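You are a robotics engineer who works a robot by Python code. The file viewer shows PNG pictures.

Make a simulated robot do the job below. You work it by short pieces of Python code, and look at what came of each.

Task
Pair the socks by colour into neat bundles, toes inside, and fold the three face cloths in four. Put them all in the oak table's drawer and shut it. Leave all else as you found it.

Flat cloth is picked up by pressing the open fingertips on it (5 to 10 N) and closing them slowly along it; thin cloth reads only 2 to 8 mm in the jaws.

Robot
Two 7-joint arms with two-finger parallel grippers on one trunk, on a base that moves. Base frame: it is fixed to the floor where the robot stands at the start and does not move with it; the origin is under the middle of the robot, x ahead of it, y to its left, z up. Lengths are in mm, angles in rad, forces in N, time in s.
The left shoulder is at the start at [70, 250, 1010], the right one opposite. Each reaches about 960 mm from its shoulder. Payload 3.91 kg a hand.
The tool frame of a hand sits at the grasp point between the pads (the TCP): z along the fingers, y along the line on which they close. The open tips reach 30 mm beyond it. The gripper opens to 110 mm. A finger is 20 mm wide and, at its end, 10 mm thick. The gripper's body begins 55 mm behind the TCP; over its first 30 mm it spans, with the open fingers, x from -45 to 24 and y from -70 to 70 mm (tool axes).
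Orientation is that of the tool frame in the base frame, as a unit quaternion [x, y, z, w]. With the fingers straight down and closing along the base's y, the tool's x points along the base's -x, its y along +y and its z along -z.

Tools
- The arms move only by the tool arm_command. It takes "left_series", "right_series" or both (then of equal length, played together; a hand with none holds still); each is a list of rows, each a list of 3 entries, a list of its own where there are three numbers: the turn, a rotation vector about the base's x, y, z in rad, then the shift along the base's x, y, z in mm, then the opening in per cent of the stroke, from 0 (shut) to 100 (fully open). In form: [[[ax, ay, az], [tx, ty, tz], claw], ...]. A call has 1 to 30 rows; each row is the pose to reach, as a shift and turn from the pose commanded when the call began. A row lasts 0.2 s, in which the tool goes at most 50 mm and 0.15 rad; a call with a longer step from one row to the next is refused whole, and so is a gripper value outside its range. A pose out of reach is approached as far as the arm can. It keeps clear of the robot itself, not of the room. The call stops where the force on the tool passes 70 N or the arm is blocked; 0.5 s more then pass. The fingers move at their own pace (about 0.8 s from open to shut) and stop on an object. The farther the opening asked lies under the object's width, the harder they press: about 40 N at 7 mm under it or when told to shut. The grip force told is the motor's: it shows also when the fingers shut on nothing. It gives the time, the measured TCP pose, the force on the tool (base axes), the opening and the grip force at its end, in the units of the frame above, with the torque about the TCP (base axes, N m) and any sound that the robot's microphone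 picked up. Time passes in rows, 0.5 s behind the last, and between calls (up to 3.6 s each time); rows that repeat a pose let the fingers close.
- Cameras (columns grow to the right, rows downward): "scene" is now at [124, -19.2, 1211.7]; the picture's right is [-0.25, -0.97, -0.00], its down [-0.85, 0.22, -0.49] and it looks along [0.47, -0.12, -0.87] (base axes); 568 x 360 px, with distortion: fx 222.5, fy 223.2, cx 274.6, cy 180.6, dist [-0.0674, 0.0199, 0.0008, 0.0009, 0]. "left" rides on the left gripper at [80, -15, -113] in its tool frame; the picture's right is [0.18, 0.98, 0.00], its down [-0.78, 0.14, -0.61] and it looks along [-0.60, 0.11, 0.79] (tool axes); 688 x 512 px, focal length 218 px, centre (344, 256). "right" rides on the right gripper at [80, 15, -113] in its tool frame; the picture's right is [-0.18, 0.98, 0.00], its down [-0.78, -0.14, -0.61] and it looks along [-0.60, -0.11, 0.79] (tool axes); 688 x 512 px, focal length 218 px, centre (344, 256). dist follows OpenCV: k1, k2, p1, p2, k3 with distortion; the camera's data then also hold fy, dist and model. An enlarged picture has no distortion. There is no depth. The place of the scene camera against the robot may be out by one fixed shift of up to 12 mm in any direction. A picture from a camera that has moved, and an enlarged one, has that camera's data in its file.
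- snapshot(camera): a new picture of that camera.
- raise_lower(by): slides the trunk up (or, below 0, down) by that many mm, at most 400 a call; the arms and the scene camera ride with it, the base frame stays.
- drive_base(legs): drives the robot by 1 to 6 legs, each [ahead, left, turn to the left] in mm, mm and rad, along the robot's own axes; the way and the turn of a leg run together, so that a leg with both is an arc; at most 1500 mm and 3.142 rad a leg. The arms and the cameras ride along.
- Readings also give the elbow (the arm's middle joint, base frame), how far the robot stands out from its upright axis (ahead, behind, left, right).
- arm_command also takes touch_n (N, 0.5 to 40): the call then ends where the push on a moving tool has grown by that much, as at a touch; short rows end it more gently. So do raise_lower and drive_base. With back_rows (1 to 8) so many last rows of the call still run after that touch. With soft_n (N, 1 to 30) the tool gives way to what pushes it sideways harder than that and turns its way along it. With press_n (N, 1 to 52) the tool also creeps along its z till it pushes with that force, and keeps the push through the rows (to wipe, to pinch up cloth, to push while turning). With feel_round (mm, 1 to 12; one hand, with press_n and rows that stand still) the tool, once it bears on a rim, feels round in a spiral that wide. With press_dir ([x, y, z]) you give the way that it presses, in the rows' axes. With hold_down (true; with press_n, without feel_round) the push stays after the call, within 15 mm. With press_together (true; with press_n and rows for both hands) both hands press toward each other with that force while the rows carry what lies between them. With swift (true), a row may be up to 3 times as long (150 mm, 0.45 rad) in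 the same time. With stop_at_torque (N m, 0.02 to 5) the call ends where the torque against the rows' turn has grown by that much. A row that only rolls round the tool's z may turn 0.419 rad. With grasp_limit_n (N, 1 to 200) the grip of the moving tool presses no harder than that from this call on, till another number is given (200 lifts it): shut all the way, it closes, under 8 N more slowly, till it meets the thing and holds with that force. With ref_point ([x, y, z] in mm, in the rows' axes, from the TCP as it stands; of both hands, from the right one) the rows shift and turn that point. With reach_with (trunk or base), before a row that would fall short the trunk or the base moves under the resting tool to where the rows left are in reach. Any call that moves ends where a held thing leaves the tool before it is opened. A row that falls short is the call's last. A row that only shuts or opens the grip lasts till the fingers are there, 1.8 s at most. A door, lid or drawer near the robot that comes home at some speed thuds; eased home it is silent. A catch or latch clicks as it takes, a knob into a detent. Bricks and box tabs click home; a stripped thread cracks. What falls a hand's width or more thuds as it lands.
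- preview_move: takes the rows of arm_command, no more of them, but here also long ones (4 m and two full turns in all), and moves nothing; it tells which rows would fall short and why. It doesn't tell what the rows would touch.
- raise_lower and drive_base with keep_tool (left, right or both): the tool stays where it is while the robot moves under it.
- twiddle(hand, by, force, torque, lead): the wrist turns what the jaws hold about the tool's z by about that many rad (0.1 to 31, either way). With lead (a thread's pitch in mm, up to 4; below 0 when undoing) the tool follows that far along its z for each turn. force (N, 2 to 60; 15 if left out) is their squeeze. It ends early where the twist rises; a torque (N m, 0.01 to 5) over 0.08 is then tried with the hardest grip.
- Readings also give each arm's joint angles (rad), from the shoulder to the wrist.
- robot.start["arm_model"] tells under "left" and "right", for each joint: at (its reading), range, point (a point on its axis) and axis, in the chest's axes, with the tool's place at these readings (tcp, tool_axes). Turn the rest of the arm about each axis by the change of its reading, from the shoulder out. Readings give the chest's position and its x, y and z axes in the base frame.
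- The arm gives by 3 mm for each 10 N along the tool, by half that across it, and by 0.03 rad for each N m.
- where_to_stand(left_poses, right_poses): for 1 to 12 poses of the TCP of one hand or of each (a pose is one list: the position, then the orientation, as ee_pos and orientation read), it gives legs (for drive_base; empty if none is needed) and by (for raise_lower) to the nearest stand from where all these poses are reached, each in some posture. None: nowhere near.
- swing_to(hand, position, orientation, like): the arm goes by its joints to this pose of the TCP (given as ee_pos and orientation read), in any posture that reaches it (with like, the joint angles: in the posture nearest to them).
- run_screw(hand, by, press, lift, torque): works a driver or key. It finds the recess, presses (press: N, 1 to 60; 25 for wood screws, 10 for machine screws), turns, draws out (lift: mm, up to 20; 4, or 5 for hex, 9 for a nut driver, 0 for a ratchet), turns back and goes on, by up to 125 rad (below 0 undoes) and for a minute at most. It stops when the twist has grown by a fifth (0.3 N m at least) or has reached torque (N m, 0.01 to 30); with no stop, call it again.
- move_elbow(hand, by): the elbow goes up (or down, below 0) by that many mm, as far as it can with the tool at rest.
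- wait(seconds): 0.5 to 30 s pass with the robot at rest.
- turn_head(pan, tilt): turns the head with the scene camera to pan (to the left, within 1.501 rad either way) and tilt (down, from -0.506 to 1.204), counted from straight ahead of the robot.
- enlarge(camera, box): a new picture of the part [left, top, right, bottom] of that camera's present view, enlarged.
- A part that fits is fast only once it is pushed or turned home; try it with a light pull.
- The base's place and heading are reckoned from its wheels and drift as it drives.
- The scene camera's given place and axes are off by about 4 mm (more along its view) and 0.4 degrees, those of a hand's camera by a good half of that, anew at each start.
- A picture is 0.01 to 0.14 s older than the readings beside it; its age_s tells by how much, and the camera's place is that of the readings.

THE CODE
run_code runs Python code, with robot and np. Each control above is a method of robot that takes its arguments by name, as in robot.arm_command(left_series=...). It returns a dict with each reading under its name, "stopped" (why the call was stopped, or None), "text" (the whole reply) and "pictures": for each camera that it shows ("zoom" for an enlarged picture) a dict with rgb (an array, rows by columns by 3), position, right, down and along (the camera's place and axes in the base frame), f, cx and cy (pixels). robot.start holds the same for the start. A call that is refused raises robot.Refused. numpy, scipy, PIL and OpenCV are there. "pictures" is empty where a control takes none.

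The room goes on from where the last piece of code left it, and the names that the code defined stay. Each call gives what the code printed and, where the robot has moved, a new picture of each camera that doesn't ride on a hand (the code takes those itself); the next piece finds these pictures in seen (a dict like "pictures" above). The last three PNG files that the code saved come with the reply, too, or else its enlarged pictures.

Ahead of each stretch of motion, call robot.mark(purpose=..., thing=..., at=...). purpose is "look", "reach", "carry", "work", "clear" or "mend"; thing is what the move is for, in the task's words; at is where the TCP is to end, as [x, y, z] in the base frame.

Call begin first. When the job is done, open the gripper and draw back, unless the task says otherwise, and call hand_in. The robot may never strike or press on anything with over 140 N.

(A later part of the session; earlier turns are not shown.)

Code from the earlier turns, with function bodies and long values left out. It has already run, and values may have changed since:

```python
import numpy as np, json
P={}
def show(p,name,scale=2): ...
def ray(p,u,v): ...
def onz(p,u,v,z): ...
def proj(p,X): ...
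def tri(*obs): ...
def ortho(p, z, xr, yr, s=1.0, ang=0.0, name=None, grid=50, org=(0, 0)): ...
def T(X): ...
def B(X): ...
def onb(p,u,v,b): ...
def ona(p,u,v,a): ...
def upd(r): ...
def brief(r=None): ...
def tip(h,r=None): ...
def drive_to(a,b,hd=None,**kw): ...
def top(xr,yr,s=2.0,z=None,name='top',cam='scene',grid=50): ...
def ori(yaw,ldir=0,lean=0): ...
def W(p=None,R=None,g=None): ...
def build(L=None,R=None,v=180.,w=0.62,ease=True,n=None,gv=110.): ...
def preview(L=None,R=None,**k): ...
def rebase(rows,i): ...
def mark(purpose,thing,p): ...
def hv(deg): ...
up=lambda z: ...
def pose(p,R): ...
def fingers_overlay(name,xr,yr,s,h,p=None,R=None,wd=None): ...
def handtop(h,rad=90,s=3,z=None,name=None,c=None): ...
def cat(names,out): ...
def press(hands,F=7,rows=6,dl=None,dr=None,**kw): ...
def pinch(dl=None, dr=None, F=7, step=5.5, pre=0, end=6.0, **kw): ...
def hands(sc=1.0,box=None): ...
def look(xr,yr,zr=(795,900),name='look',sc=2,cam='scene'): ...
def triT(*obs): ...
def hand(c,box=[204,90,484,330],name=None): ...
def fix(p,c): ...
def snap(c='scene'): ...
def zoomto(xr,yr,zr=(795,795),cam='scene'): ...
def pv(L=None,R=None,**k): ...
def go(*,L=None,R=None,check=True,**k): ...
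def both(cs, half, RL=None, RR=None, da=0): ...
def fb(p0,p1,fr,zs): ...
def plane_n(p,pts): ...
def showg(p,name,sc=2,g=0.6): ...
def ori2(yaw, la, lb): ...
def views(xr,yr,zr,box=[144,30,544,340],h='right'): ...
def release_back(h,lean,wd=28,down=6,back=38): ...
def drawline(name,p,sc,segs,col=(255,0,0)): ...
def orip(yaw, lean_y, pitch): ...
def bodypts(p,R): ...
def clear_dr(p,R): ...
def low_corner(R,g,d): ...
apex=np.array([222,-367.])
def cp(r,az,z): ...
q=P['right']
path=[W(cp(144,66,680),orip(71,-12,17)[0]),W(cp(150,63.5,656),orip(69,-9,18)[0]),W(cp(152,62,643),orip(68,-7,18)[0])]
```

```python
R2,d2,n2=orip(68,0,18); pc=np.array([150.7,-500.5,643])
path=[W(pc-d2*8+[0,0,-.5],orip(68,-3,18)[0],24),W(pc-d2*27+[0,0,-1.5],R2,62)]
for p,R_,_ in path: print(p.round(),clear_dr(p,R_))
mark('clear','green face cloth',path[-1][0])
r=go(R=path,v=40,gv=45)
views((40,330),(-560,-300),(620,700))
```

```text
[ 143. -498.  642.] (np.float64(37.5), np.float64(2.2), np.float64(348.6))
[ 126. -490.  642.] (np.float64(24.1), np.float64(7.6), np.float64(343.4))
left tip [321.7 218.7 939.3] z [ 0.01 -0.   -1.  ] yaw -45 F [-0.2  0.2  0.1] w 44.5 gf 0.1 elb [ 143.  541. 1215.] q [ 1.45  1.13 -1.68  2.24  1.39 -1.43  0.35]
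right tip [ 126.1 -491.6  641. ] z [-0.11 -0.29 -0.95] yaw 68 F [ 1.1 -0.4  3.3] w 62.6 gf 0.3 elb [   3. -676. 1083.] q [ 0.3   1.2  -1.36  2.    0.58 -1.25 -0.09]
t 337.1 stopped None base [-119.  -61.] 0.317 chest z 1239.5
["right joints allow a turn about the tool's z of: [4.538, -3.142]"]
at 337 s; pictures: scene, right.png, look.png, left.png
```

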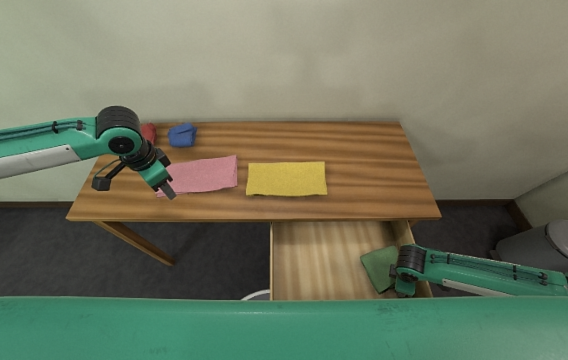

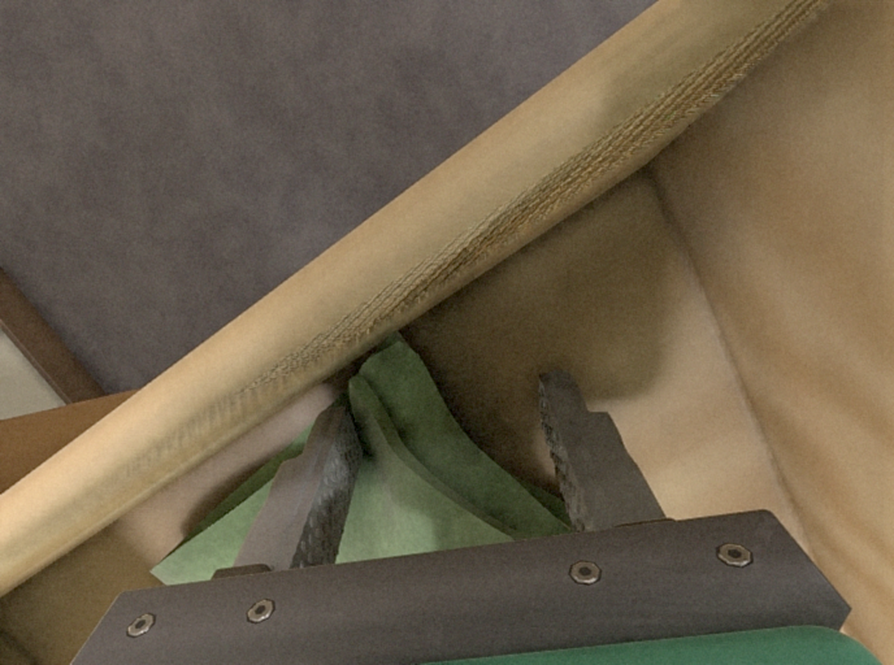

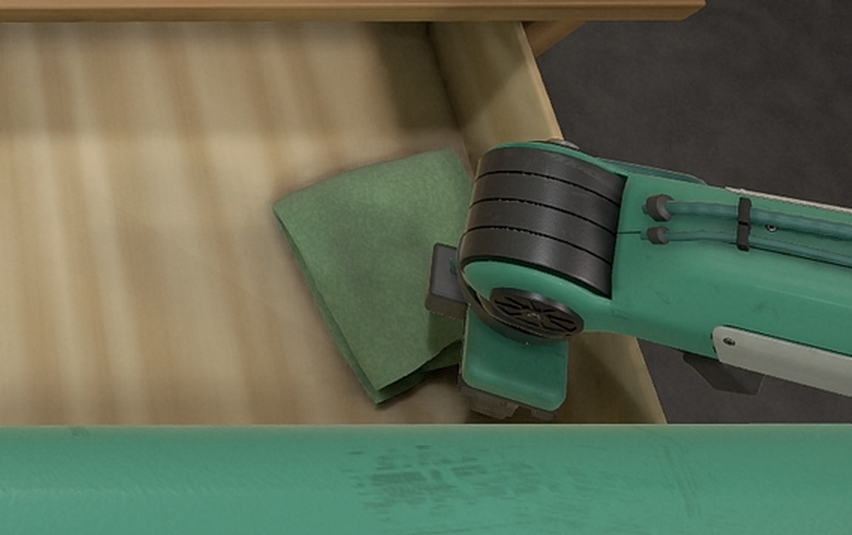

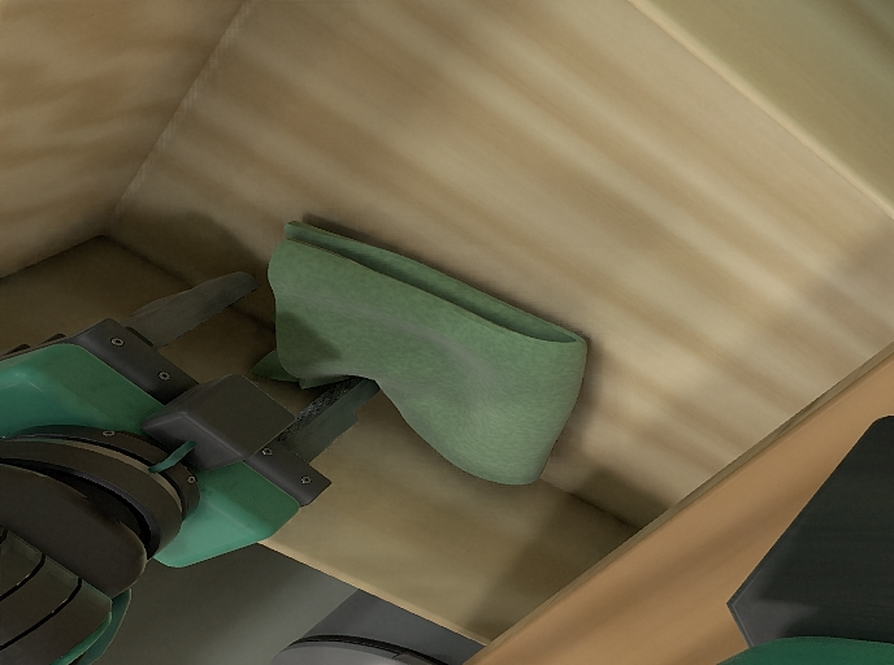

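```python
top((330,600),(-290,100),2.4,800,'ty',grid=20)
top((330,600),(10,400),2.4,800,'tp',grid=20)
top((330,600),(10,400),2.4,802,'tpl',cam='left',grid=20)
```

```text
at 337 s; pictures: ty.png, tp.png, tpl.png
```

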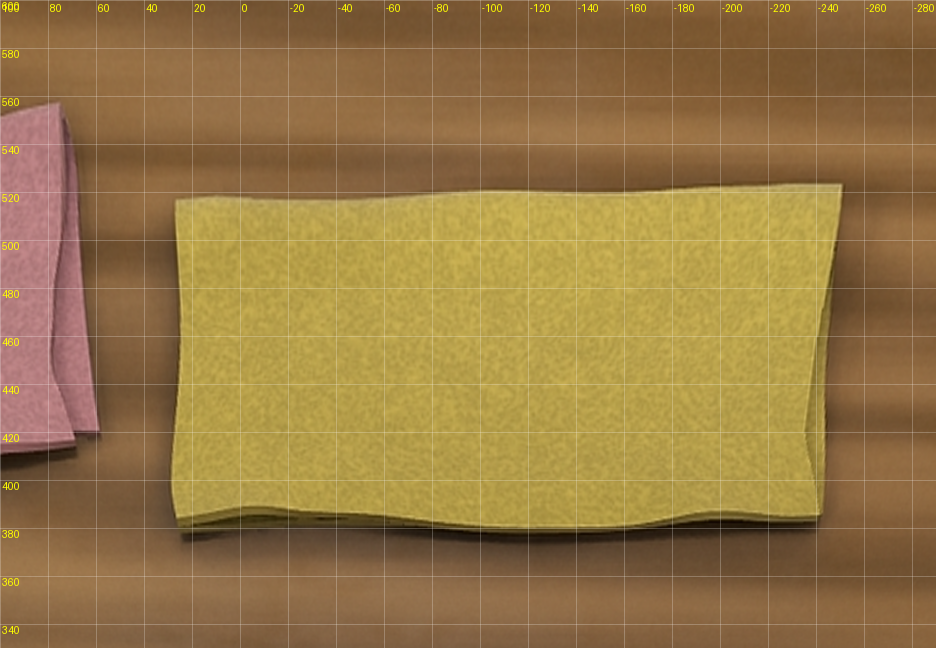

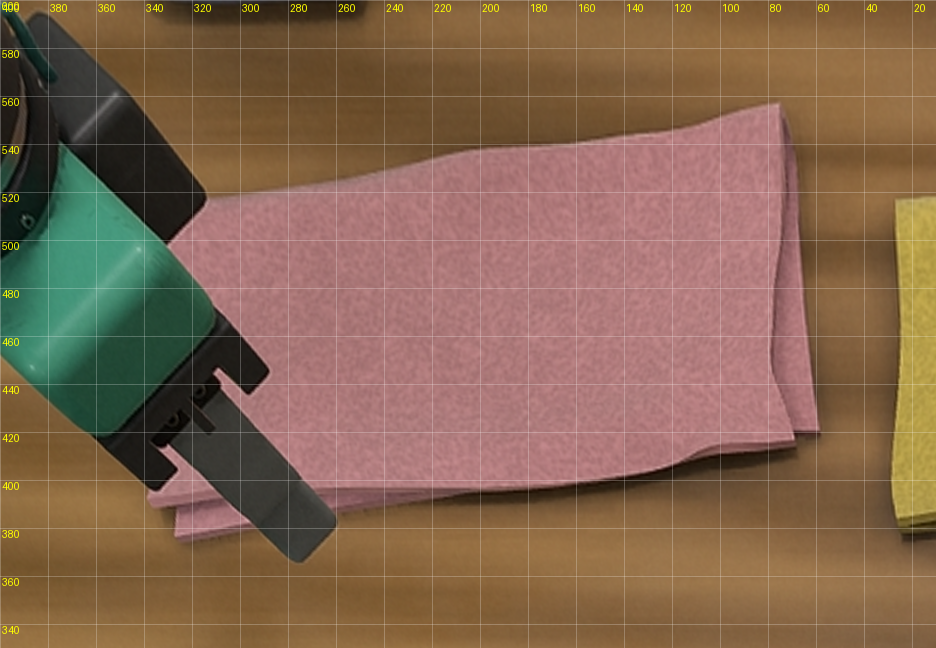

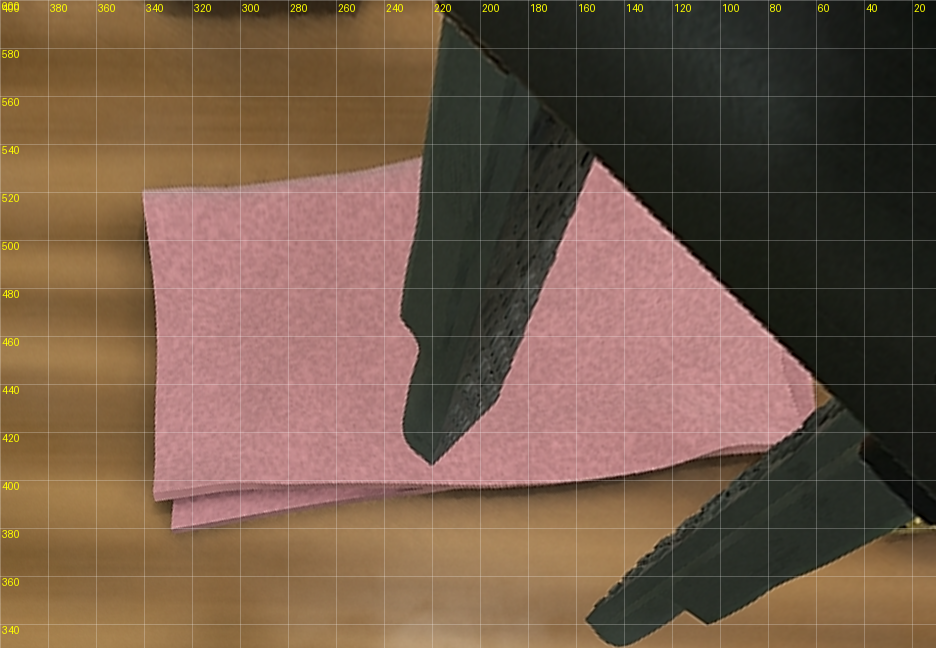

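```python
RY=ori2(0,0,-10); RPk=ori(7,97,10)
Rpath=[W([133,-488,690],orip(68,0,14)[0],62),W([185,-440,800],ori(55),55),W([295,-335,862],ori(30),45),W([432,-240,848],ori2(4,0,-8),40),W([451,-231,803],RY,40)]
Lpath=[W([400,285,905],ori(-10,97,5),40),W([448,321,850],RPk,38),W([452,324,808],RPk,38)]
mark('reach','yellow face cloth',[451,-231,803])
r=go(L=Lpath,R=Rpath,v=200)
top((40,300),(-560,-320),3,638,'ts',cam='scene',grid=20)
handtop('right',60,5,797); handtop('left',60,5,802); cat(['ht_left','ht_right'],'hands')
```

```text
Traceback (most recent call last):
  File "code121", line 5, in <module>
    r=go(L=Lpath,R=Rpath,v=200)
  File "code48", line 9, in go
    t=pv(L,R,**{a:k[a] for a in ('v','w','ease','n','gv') if a in k})
  File "code48", line 3, in pv
    o,_=build(L,R,**k); n=len(next(iter(o.values())))
        ~~~~~^^^^^^^^^
  File "code12", line 12, in build
    assert len(x)==K
           ^^^^^^^^^
AssertionError
at 337 s; pictures: none, as the robot has not moved
```

```python
Lpath=[W([332,228,936],ori(-41),44),W([370,262,920],ori(-24,97,3),42),W([415,298,890],ori(-5,97,7),40),W([449,322,845],RPk,38),W([452,324,808],RPk,38)]
r=go(L=Lpath,R=Rpath,v=200)
top((40,300),(-560,-320),3,638,'ts',cam='scene',grid=20)
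handtop('right',60,5,797); handtop('left',60,5,802); cat(['ht_left','ht_right'],'hands')
```

```text
left tip [451.8 324.4 807.9] z [ 0.02 -0.17 -0.98] yaw 7 F [-0.1  0.  -0.1] w 38.5 gf 0.0 elb [ 148.  534. 1170.] q [ 1.23  1.09 -1.66  1.62  1.53 -1.07  0.64]
right tip [ 451.4 -230.8  802.4] z [-0.    0.17 -0.98] yaw 0 F [ 0.1  0.6 -0.4] w 40.1 gf 0.1 elb [ 189. -535. 1008.] q [ 0.76  0.63 -1.01  1.68  1.07 -1.51  0.84]
t 341.5 stopped None base [-119.  -61.] 0.317 chest z 1240.3
["left joints allow a turn about the tool's z of: [3.491, -2.269]", "right joints allow a turn about the tool's z of: [2.793, -3.84]"]
at 342 s; pictures: scene, ts.png, hands.png
```

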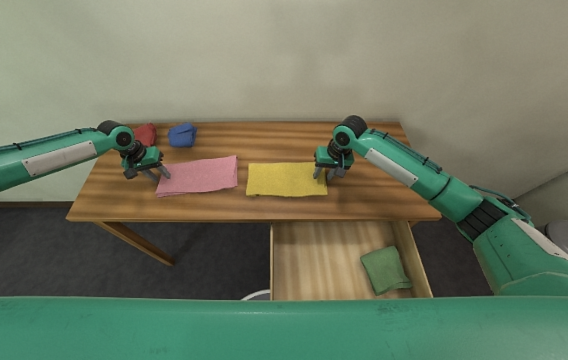

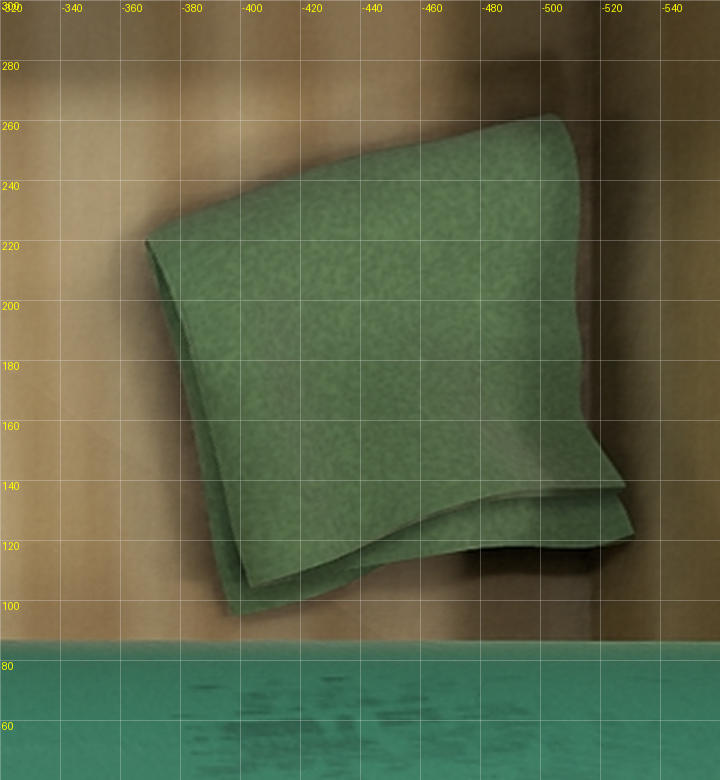

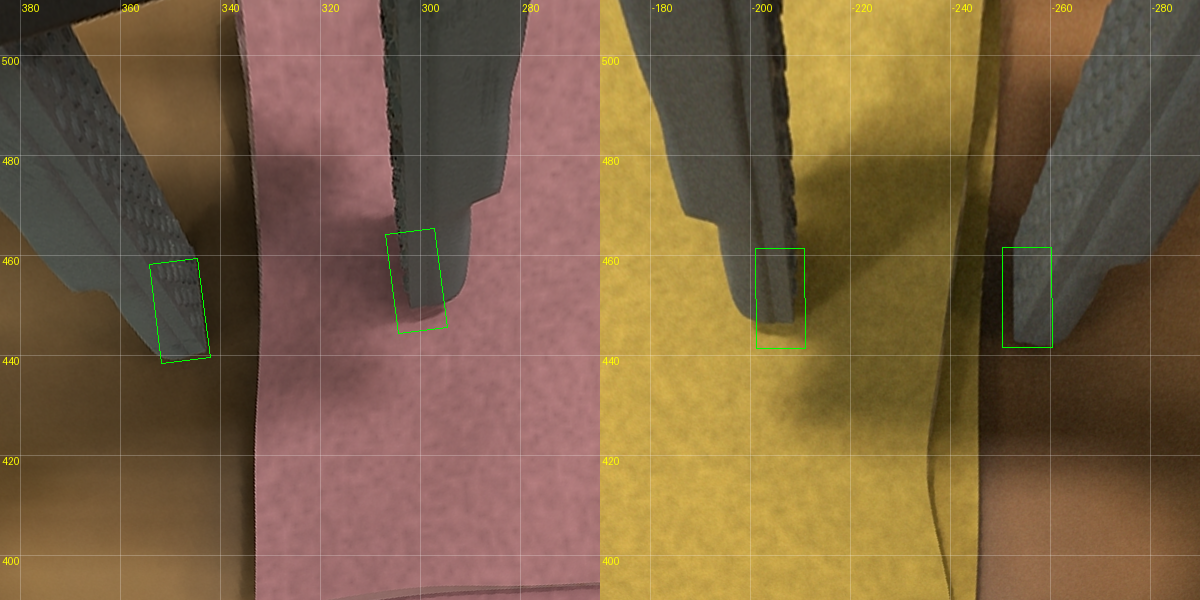

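```python
uL=np.array([np.sin(np.radians(7)),-np.cos(np.radians(7)),0])
r=press(('left','right'),7,5,dl=uL*1.5)
r=pinch(uL,[0,1,0])
hands(0.8,[244,110,444,310])
```

```text
left tip [451.9 321.4 803.2] z [ 0.02 -0.17 -0.99] yaw 7 F [-2.5  0.7  7.7] w 38.3 gf 0.1 elb [ 152.  530. 1167.] q [ 1.22  1.07 -1.67  1.61  1.52 -1.07  0.65]
right tip [ 451.2 -230.6  799.9] z [-0.    0.17 -0.98] yaw 0 F [-1.   0.2  8.5] w 39.9 gf 0.0 elb [ 190. -533. 1007.] q [ 0.76  0.63 -1.02  1.67  1.06 -1.5   0.83]
t 342.7 stopped None base [-119.  -61.] 0.317 chest z 1240.4
["left joints allow a turn about the tool's z of: [3.491, -2.269]", "right joints allow a turn about the tool's z of: [2.967, -3.84]"]
left tip [454.8 306.  804. ] z [ 0.02 -0.17 -0.99] yaw 7 F [-0.3  2.6  7.4] w 7.6 gf 14.5 elb [ 158.  526. 1165.] q [ 1.22  1.05 -1.66  1.62  1.5  -1.07  0.68]
right tip [ 451.2 -214.   800.5] z [ 0.    0.18 -0.98] yaw 0 F [-0.2 -2.1  6.5] w 6.2 gf 17.0 elb [ 194. -524. 1002.] q [ 0.76  0.6  -1.02  1.67  1.05 -1.5   0.86]
t 344.4 stopped None base [-119.  -61.] 0.317 chest z 1240.2
["left joints allow a turn about the tool's z of: [3.665, -2.269]", "right joints allow a turn about the tool's z of: [2.793, -4.014]"]
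at 344 s; pictures: scene, hands.png
```

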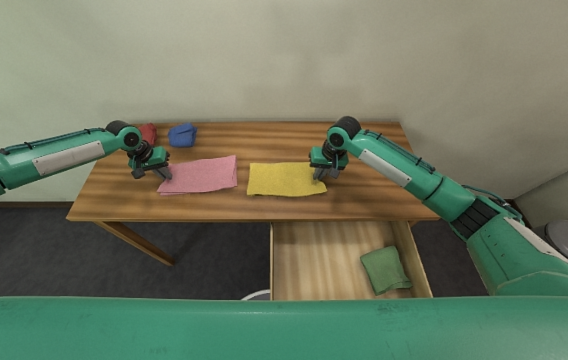

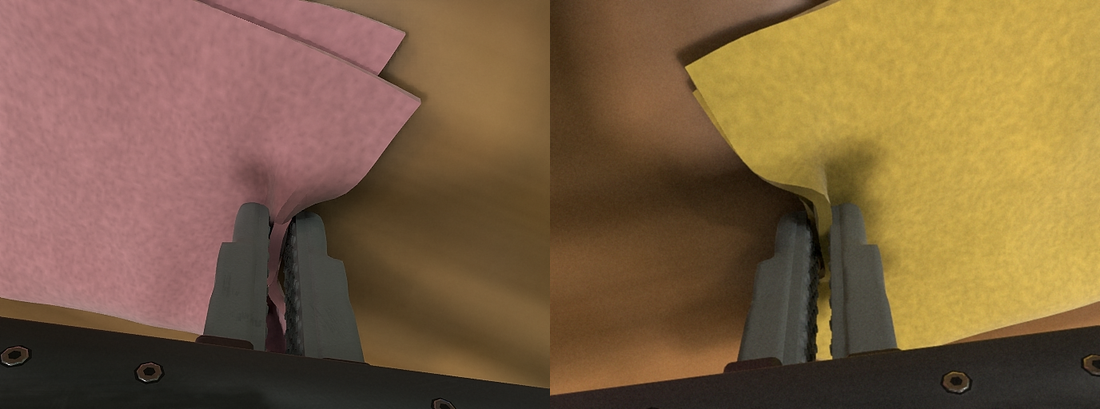

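```python
hands(0.85,[304,180,394,270])
top((330,600),(-290,100),2.4,800,'ty',grid=20)
top((330,600),(10,400),2.4,800,'tp',grid=20)
```

```text
at 344 s; pictures: hands.png, ty.png, tp.png
```

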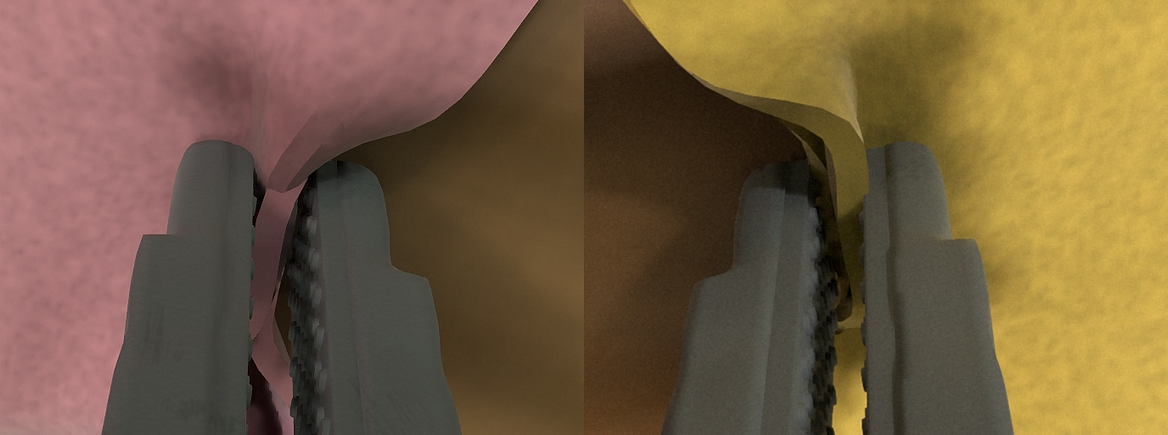

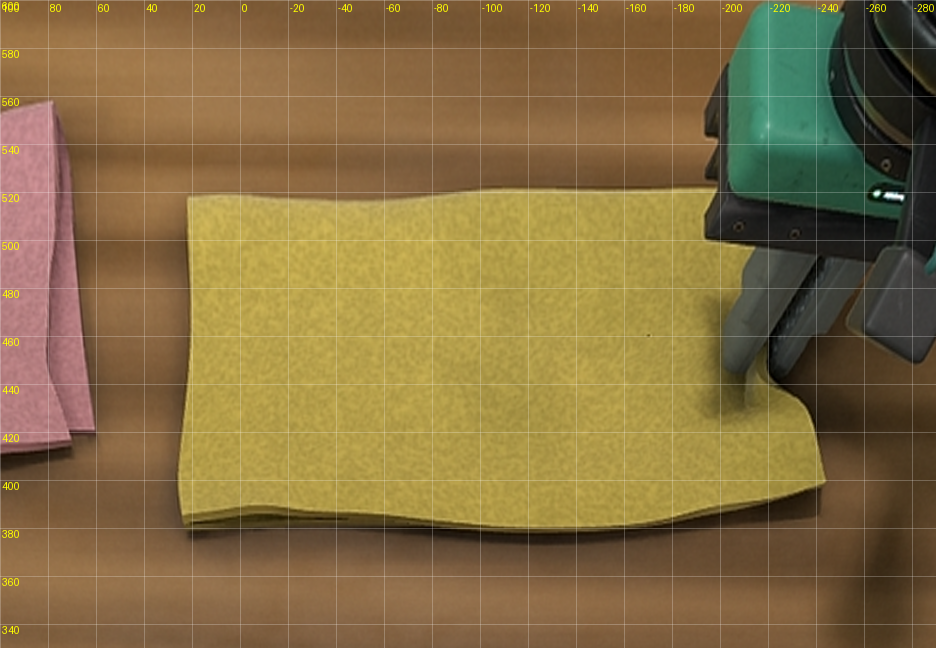

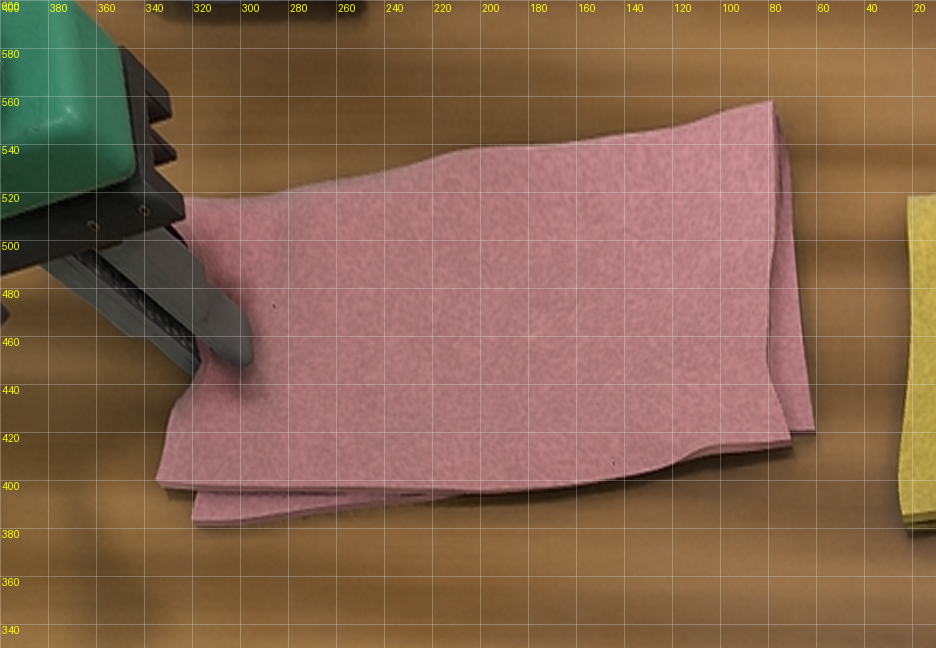

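```python
def arcpath(p0,p1,h,R_of,n=8,zt=799):
    p0=np.array(p0,float); p1=np.array(p1,float); out=[]
    for i in range(1,n+1):
        s=i/n; th=np.pi*s*0.96; c=(1-np.cos(th))/(1-np.cos(np.pi*0.96))
        p=p0+(p1-p0)*c; p[2]=p0[2]+h*np.sin(th)+(p1[2]-p0[2]-h*np.sin(np.pi*0.96))*s**3
        out.append(W(p,R_of(s),0))
    return out
path=arcpath([451.2,-214,800],[449,-3,815],101,lambda s: ori2(0,0,-10+40*s))
for p,_,_ in path: print(p.round())
mark('work','yellow face cloth',[449,-3,815])
r=go(R=path,v=130)
top((330,600),(-290,100),2.4,803,'ty',grid=20)
P['right']=robot.enlarge(camera='right',box=[144,30,544,340])['pictures']['zoom']; showg(P['right'],'right',1.3,0.8)
q=zoomto((360,540),(-130,60),(795,850),cam='left'); showg(q,'lz',1.2,0.8)
```

```text
[ 451. -207.  837.]
[ 451. -185.  869.]
[ 451. -153.  892.]
[ 450. -115.  901.]
[450. -75. 897.]
[449. -41. 879.]
[449. -15. 850.]
[449.  -3. 815.]
left tip [454.7 305.9 804.1] z [ 0.02 -0.17 -0.98] yaw 7 F [-0.2  2.   7.5] w 7.6 gf 14.5 elb [ 157.  526. 1165.] q [ 1.22  1.06 -1.66  1.63  1.5  -1.07  0.69]
right tip [448.9  -1.8 812.4] z [-0.   -0.5  -0.86] yaw 0 F [-0.9 -0.4  0.7] w 4.5 gf 40.3 elb [ 318. -227. 1101.] q [ 1.22 -0.17 -1.72  1.04  1.14 -1.82  1.26]
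t 347.5 stopped None base [-119.  -61.] 0.317 chest z 1240.0
["right joints allow a turn about the tool's z of: [1.92, -4.189]"]
at 348 s; pictures: scene, ty.png, right.png, lz.png
```

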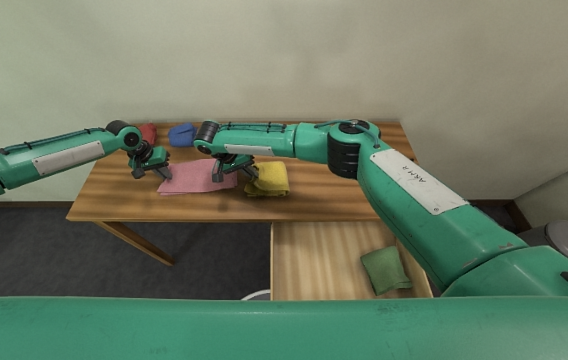

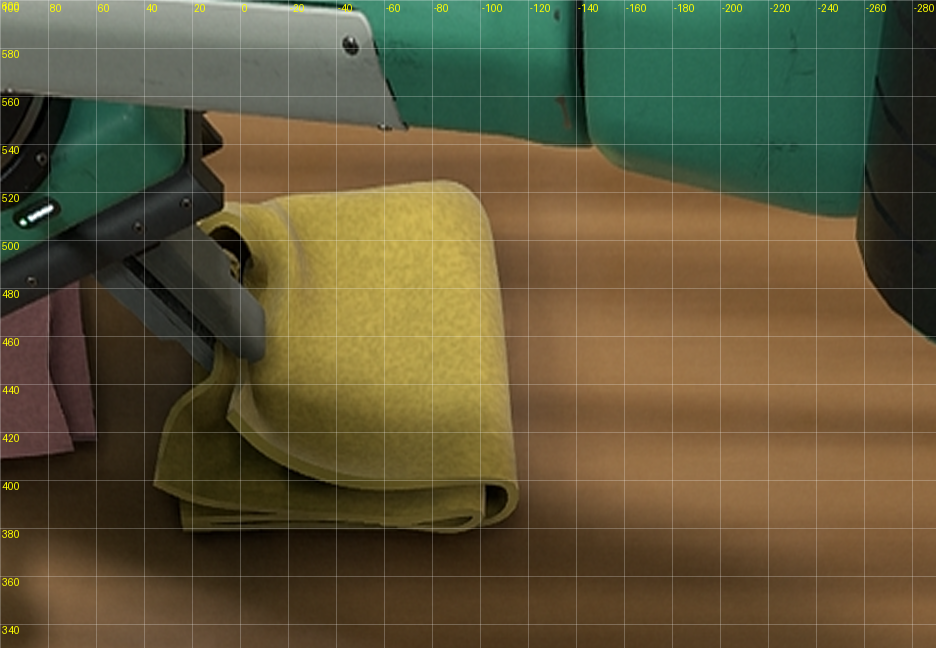

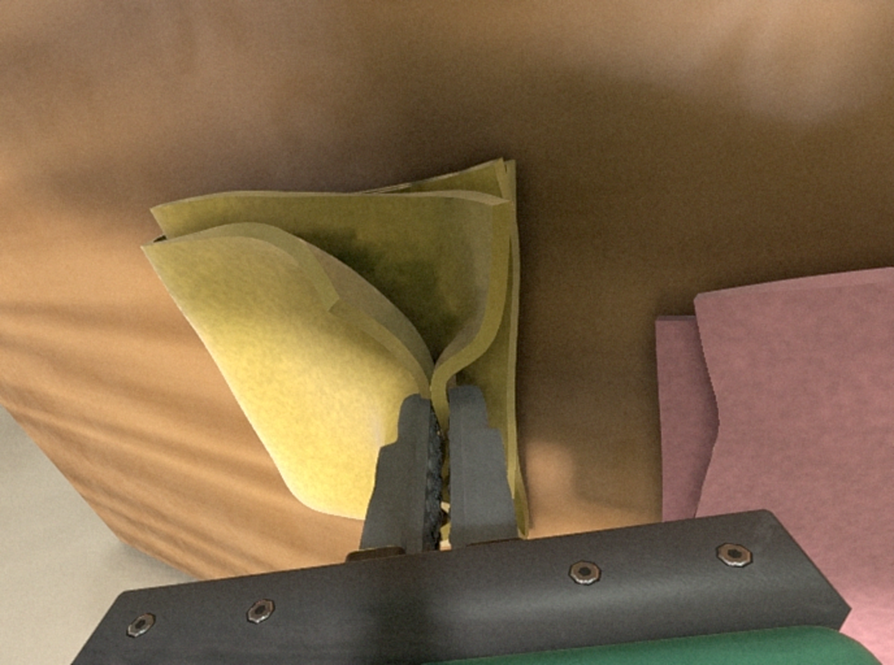

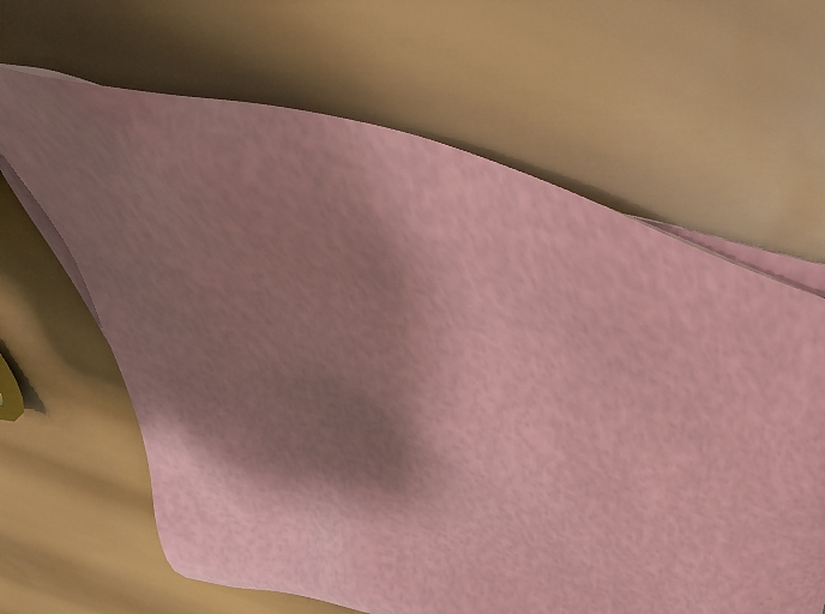

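```python
mark('reach','yellow face cloth',[449,8,806])
r=go(R=[W([449,3,819],ori2(0,0,25),24),W([449,9,823],ori2(0,0,17),48)],v=50,gv=55)
top((330,600),(-200,100),2.4,803,'ty',grid=20)
P['right']=robot.enlarge(camera='right',box=[144,30,544,340])['pictures']['zoom']; showg(P['right'],'right',1.3,0.8)
```

```text
left tip [454.8 305.9 804. ] z [ 0.02 -0.17 -0.98] yaw 7 F [-0.9  2.1  7.8] w 7.7 gf 15.2 elb [ 157.  526. 1165.] q [ 1.22  1.06 -1.66  1.63  1.5  -1.07  0.69]
right tip [449.5   9.3 822.4] z [-0.   -0.29 -0.96] yaw 0 F [-0.1  0.3 -0.9] w 47.9 gf 0.0 elb [ 327. -272. 1103.] q [ 1.22 -0.05 -1.64  1.2   1.18 -1.69  1.29]
t 349.2 stopped None base [-119.  -61.] 0.317 chest z 1240.1
["right joints allow a turn about the tool's z of: [1.92, -4.189]"]
at 349 s; pictures: scene, ty.png, right.png
```

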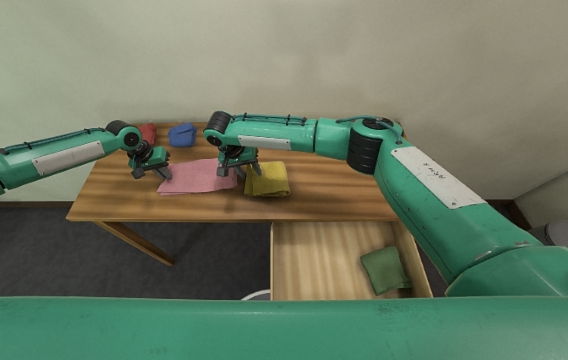

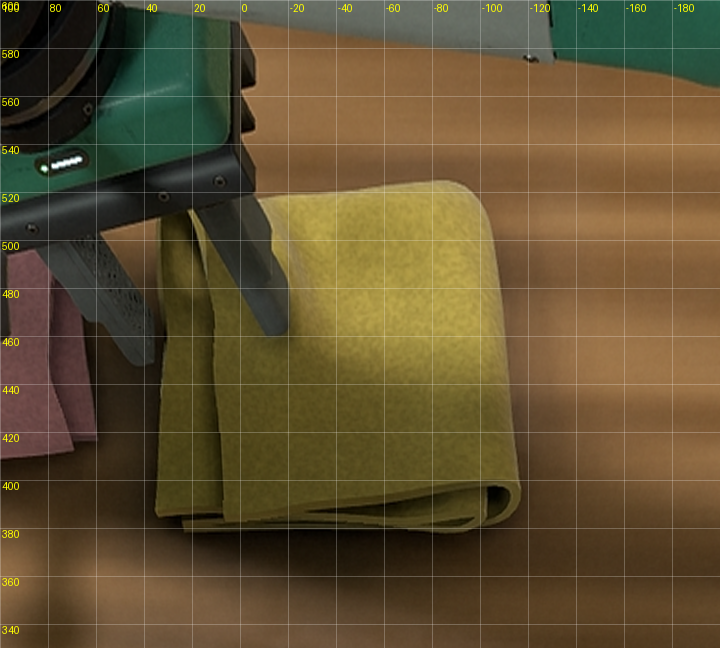

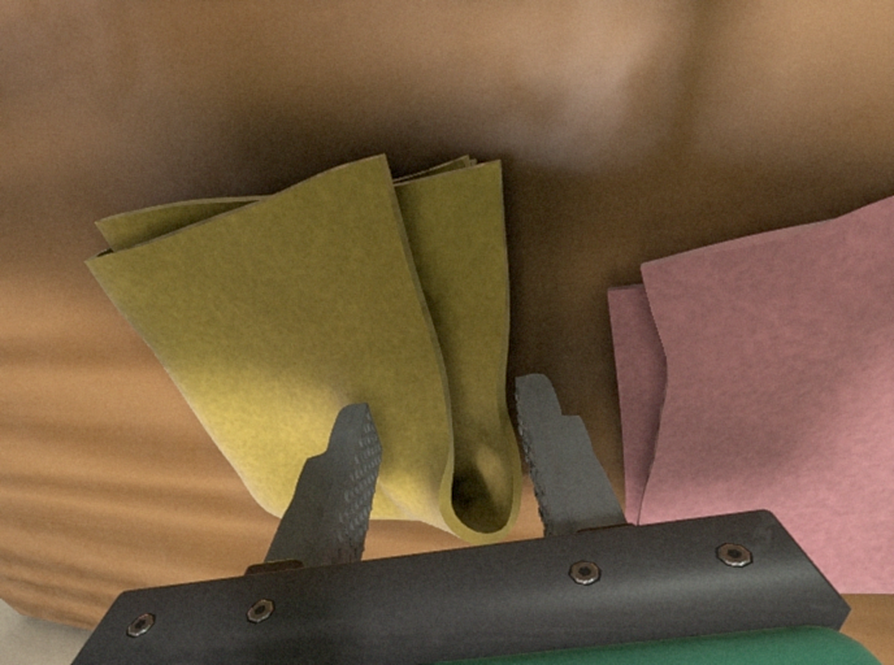

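```python
r=go(R=[W([449,13,814],ori2(0,0,14),55),W([449,13,804],ori2(0,0,13),55)],v=50,gv=55,quiet=True)
r=press(('right',),7,4)
r=pinch(None,[0,-1,0],end=10)
top((330,600),(-200,100),2.4,803,'ty',grid=20)
P['right']=robot.enlarge(camera='right',box=[204,70,484,320])['pictures']['zoom']; showg(P['right'],'right',1.3,0.8)
```

```text
left tip [454.7 305.9 804.1] z [ 0.02 -0.17 -0.98] yaw 7 F [0.5 1.8 7.2] w 7.7 gf 14.9 elb [ 158.  526. 1165.] q [ 1.22  1.05 -1.66  1.63  1.5  -1.07  0.68]
right tip [448.3  12.9 803. ] z [ 0.   -0.22 -0.98] yaw 0 F [-1.6  0.5  8.5] w 54.7 gf 0.0 elb [ 322. -284. 1089.] q [ 1.18 -0.02 -1.62  1.22  1.15 -1.61  1.28]
t 351.3 stopped None base [-119.  -61.] 0.317 chest z 1240.2
["right joints allow a turn about the tool's z of: [2.094, -4.189]"]
left tip [454.7 305.9 804.1] z [ 0.02 -0.17 -0.98] yaw 7 F [0.2 1.5 7.3] w 7.7 gf 15.6 elb [ 158.  526. 1165.] q [ 1.22  1.05 -1.66  1.62  1.5  -1.07  0.68]
right tip [448.2  -7.7 807.2] z [ 0.01 -0.22 -0.98] yaw 0 F [-1.9  3.7  9.9] w 8.5 gf 34.8 elb [ 324. -306. 1089.] q [ 1.19  0.03 -1.62  1.28  1.15 -1.62  1.28]
t 353.7 stopped None base [-119.  -61.] 0.317 chest z 1240.3
["right joints allow a turn about the tool's z of: [2.269, -4.189]"]
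at 354 s; pictures: scene, ty.png, right.png
```

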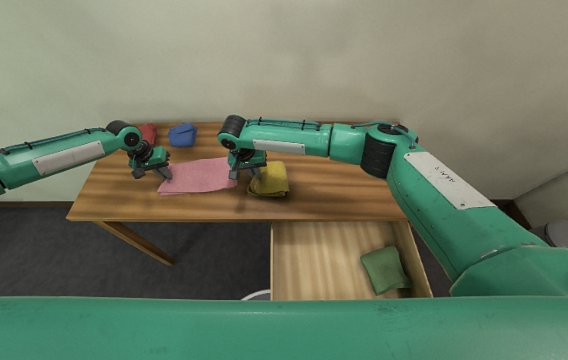

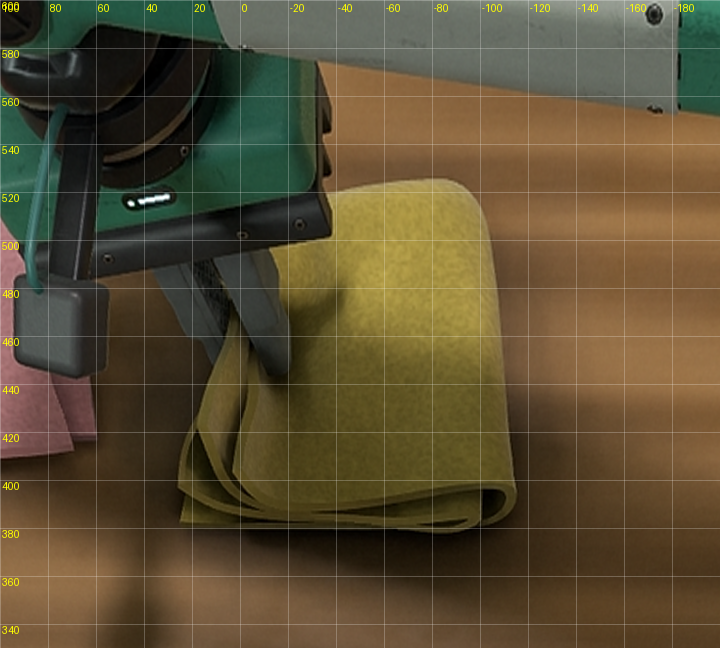

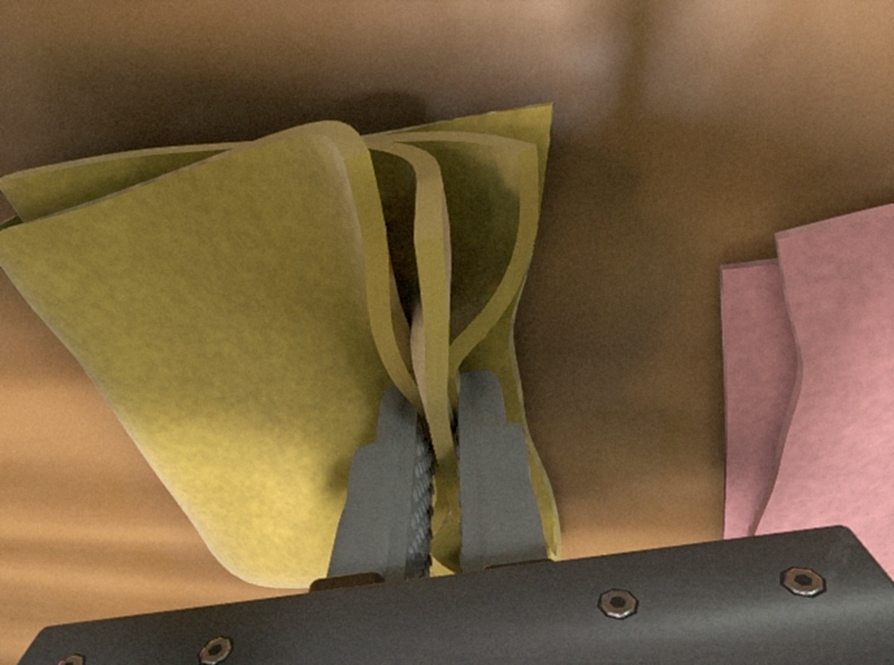

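```python
mark('mend','yellow face cloth',[449,8,805])
r=go(R=[W([448.5,0,811],ori2(0,0,16),25),W([449,8,812],ori2(0,0,20),43),W([449,8,805.5],ori2(0,0,20),43)],v=40,gv=55,quiet=True)
r=press(('right',),7,4,press_dir=[0,0,-1])
P['right']=robot.enlarge(camera='right',box=[204,70,484,320])['pictures']['zoom']; showg(P['right'],'right',1.3,0.8)
```

```text
left tip [454.6 305.5 804.2] z [ 0.02 -0.17 -0.98] yaw 7 F [-0.3  1.6  6.9] w 7.6 gf 14.6 elb [ 158.  526. 1165.] q [ 1.22  1.05 -1.66  1.63  1.5  -1.07  0.68]
right tip [449.    4.7 805.9] z [-0.   -0.35 -0.94] yaw 0 F [-0.9 -4.6  6.5] w 42.7 gf 0.1 elb [ 321. -259. 1093.] q [ 1.19 -0.08 -1.66  1.14  1.14 -1.71  1.27]
t 356.7 stopped None base [-119.  -61.] 0.317 chest z 1240.0
["right joints allow a turn about the tool's z of: [2.094, -4.189]"]
at 357 s; pictures: scene, right.png
```

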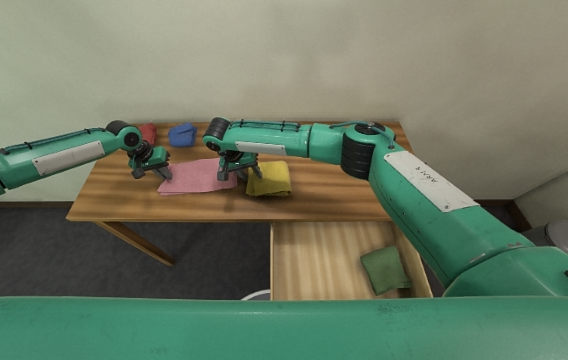

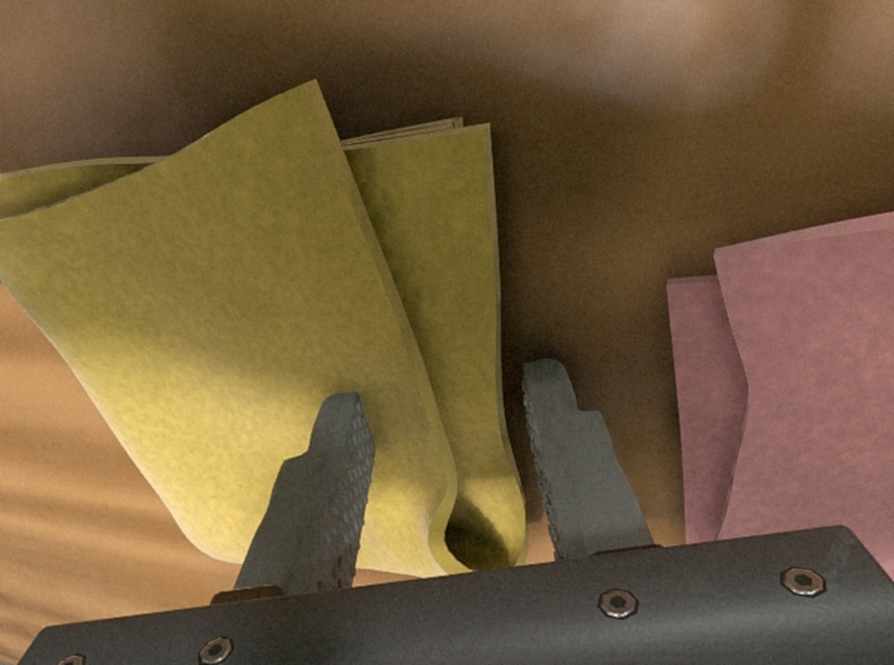

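```python
top((330,600),(-200,100),2.4,803,'ty',grid=20)
handtop('right',100,4,802,c=[440,-30,0])
```

```text
at 357 s; pictures: ty.png, ht_right.png
```

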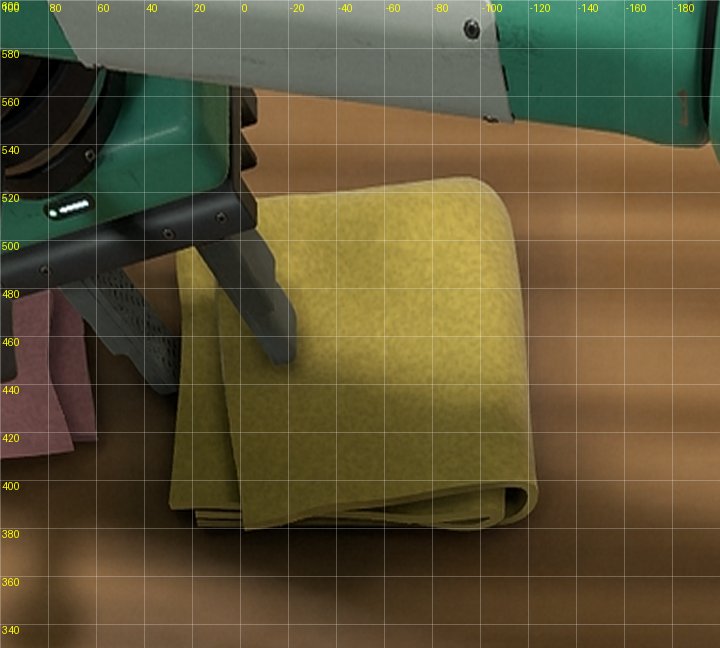

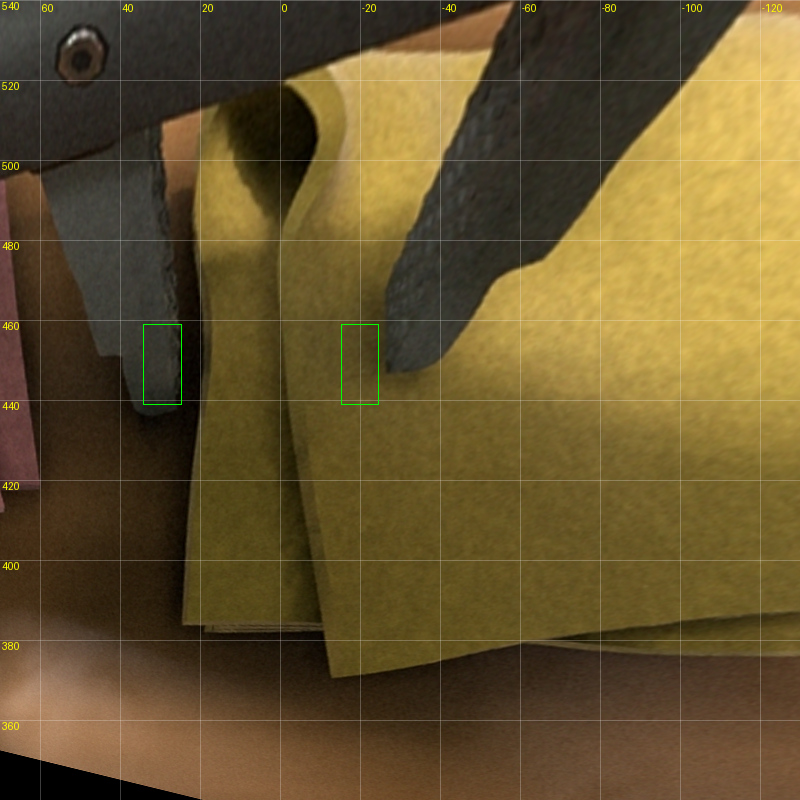

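```python
a0=449
path=[W([a0,2,807.6],ori2(0,0,20),49),W([a0,-2.3,804.3],ori2(0,0,16.5),39),W([a0,-6.4,804.4],ori2(0,0,19.7),31),W([a0,-10,804.6],ori2(0,0,23.5),24),W([a0,-15.1,806.5],ori2(0,0,24),13),W([a0,-16,807],ori2(0,0,24),0)]
r=go(R=path,v=40,w=0.3,gv=28,ease=False,hold=1,press_n=7,press_dir=[0,0,-1])
top((330,600),(-200,100),2.4,803,'ty',grid=20)
P['right']=robot.enlarge(camera='right',box=[204,70,484,320])['pictures']['zoom']; showg(P['right'],'right',1.3,0.8)
```

```text
left tip [454.6 305.5 804.2] z [ 0.02 -0.17 -0.98] yaw 7 F [-0.4  1.4  7.1] w 7.7 gf 14.7 elb [ 158.  526. 1165.] q [ 1.22  1.05 -1.66  1.63  1.5  -1.07  0.68]
right tip [449.  -13.9 805.6] z [ 0.   -0.4  -0.91] yaw 0 F [-0.7  1.3  7. ] w 8.6 gf 37.1 elb [ 322. -266. 1093.] q [ 1.2  -0.07 -1.67  1.16  1.13 -1.75  1.28]
t 359.5 stopped None base [-119.  -61.] 0.317 chest z 1240.1
["right joints allow a turn about the tool's z of: [1.92, -4.189]"]
at 360 s; pictures: scene, ty.png, right.png
```

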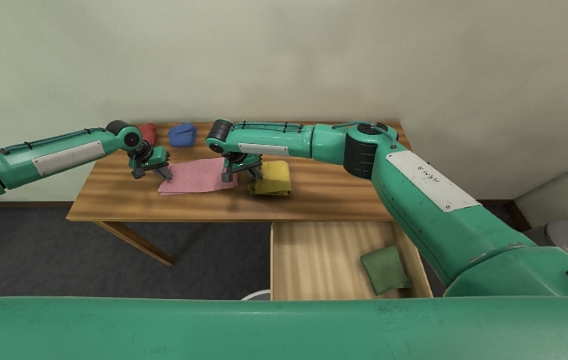

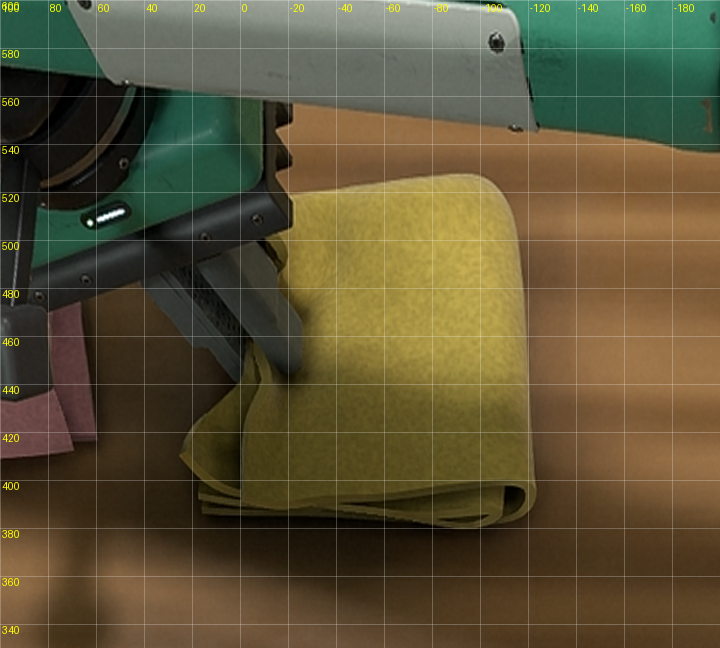

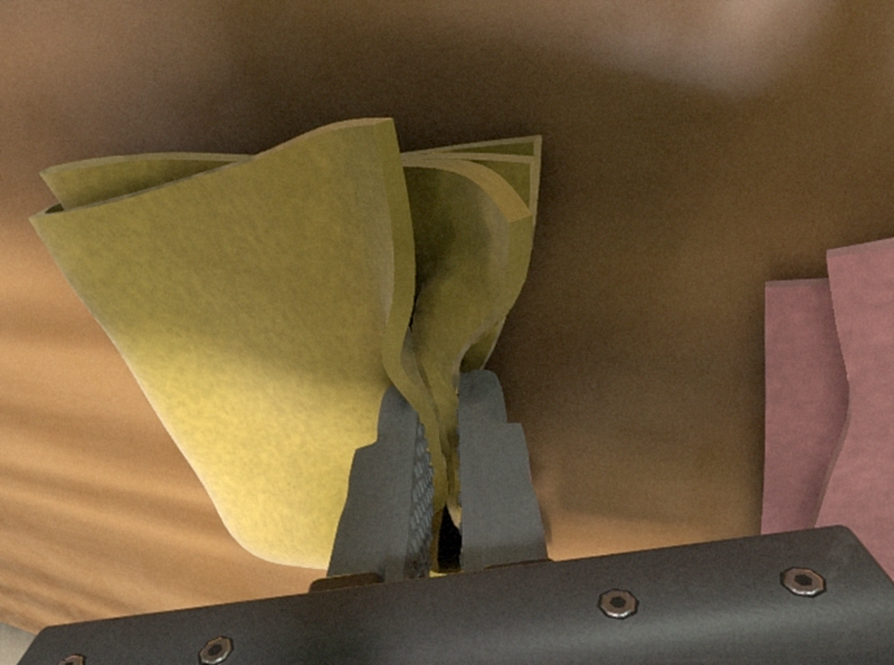

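```python
mark('carry','yellow face cloth',[190,-288,645])
r=go(R=[W([449,-20,835],ori(0,90,26),0),W([447,-42,878],ori(3,93,25),0)],v=120)
P['right']=robot.enlarge(camera='right',box=[144,30,544,340])['pictures']['zoom']; showg(P['right'],'right',1.3,0.8)
look((340,560),(-180,60),(795,900),sc=1.5)
```

```text
left tip [454.7 305.6 804.1] z [ 0.02 -0.17 -0.98] yaw 7 F [-1.1  1.2  7.5] w 7.7 gf 14.2 elb [ 157.  526. 1165.] q [ 1.22  1.06 -1.66  1.63  1.5  -1.07  0.68]
right tip [447.6 -42.8 874.5] z [ 0.02 -0.42 -0.91] yaw 3 F [-0.1 -0.1 -1.1] w 7.8 gf 34.1 elb [ 345. -300. 1158.] q [ 1.37  0.02 -1.74  1.35  1.3  -1.78  1.31]
t 361.0 stopped None base [-119.  -61.] 0.317 chest z 1240.1
["right joints allow a turn about the tool's z of: [1.745, -4.189]"]
at 361 s; pictures: scene, right.png, look.png
```

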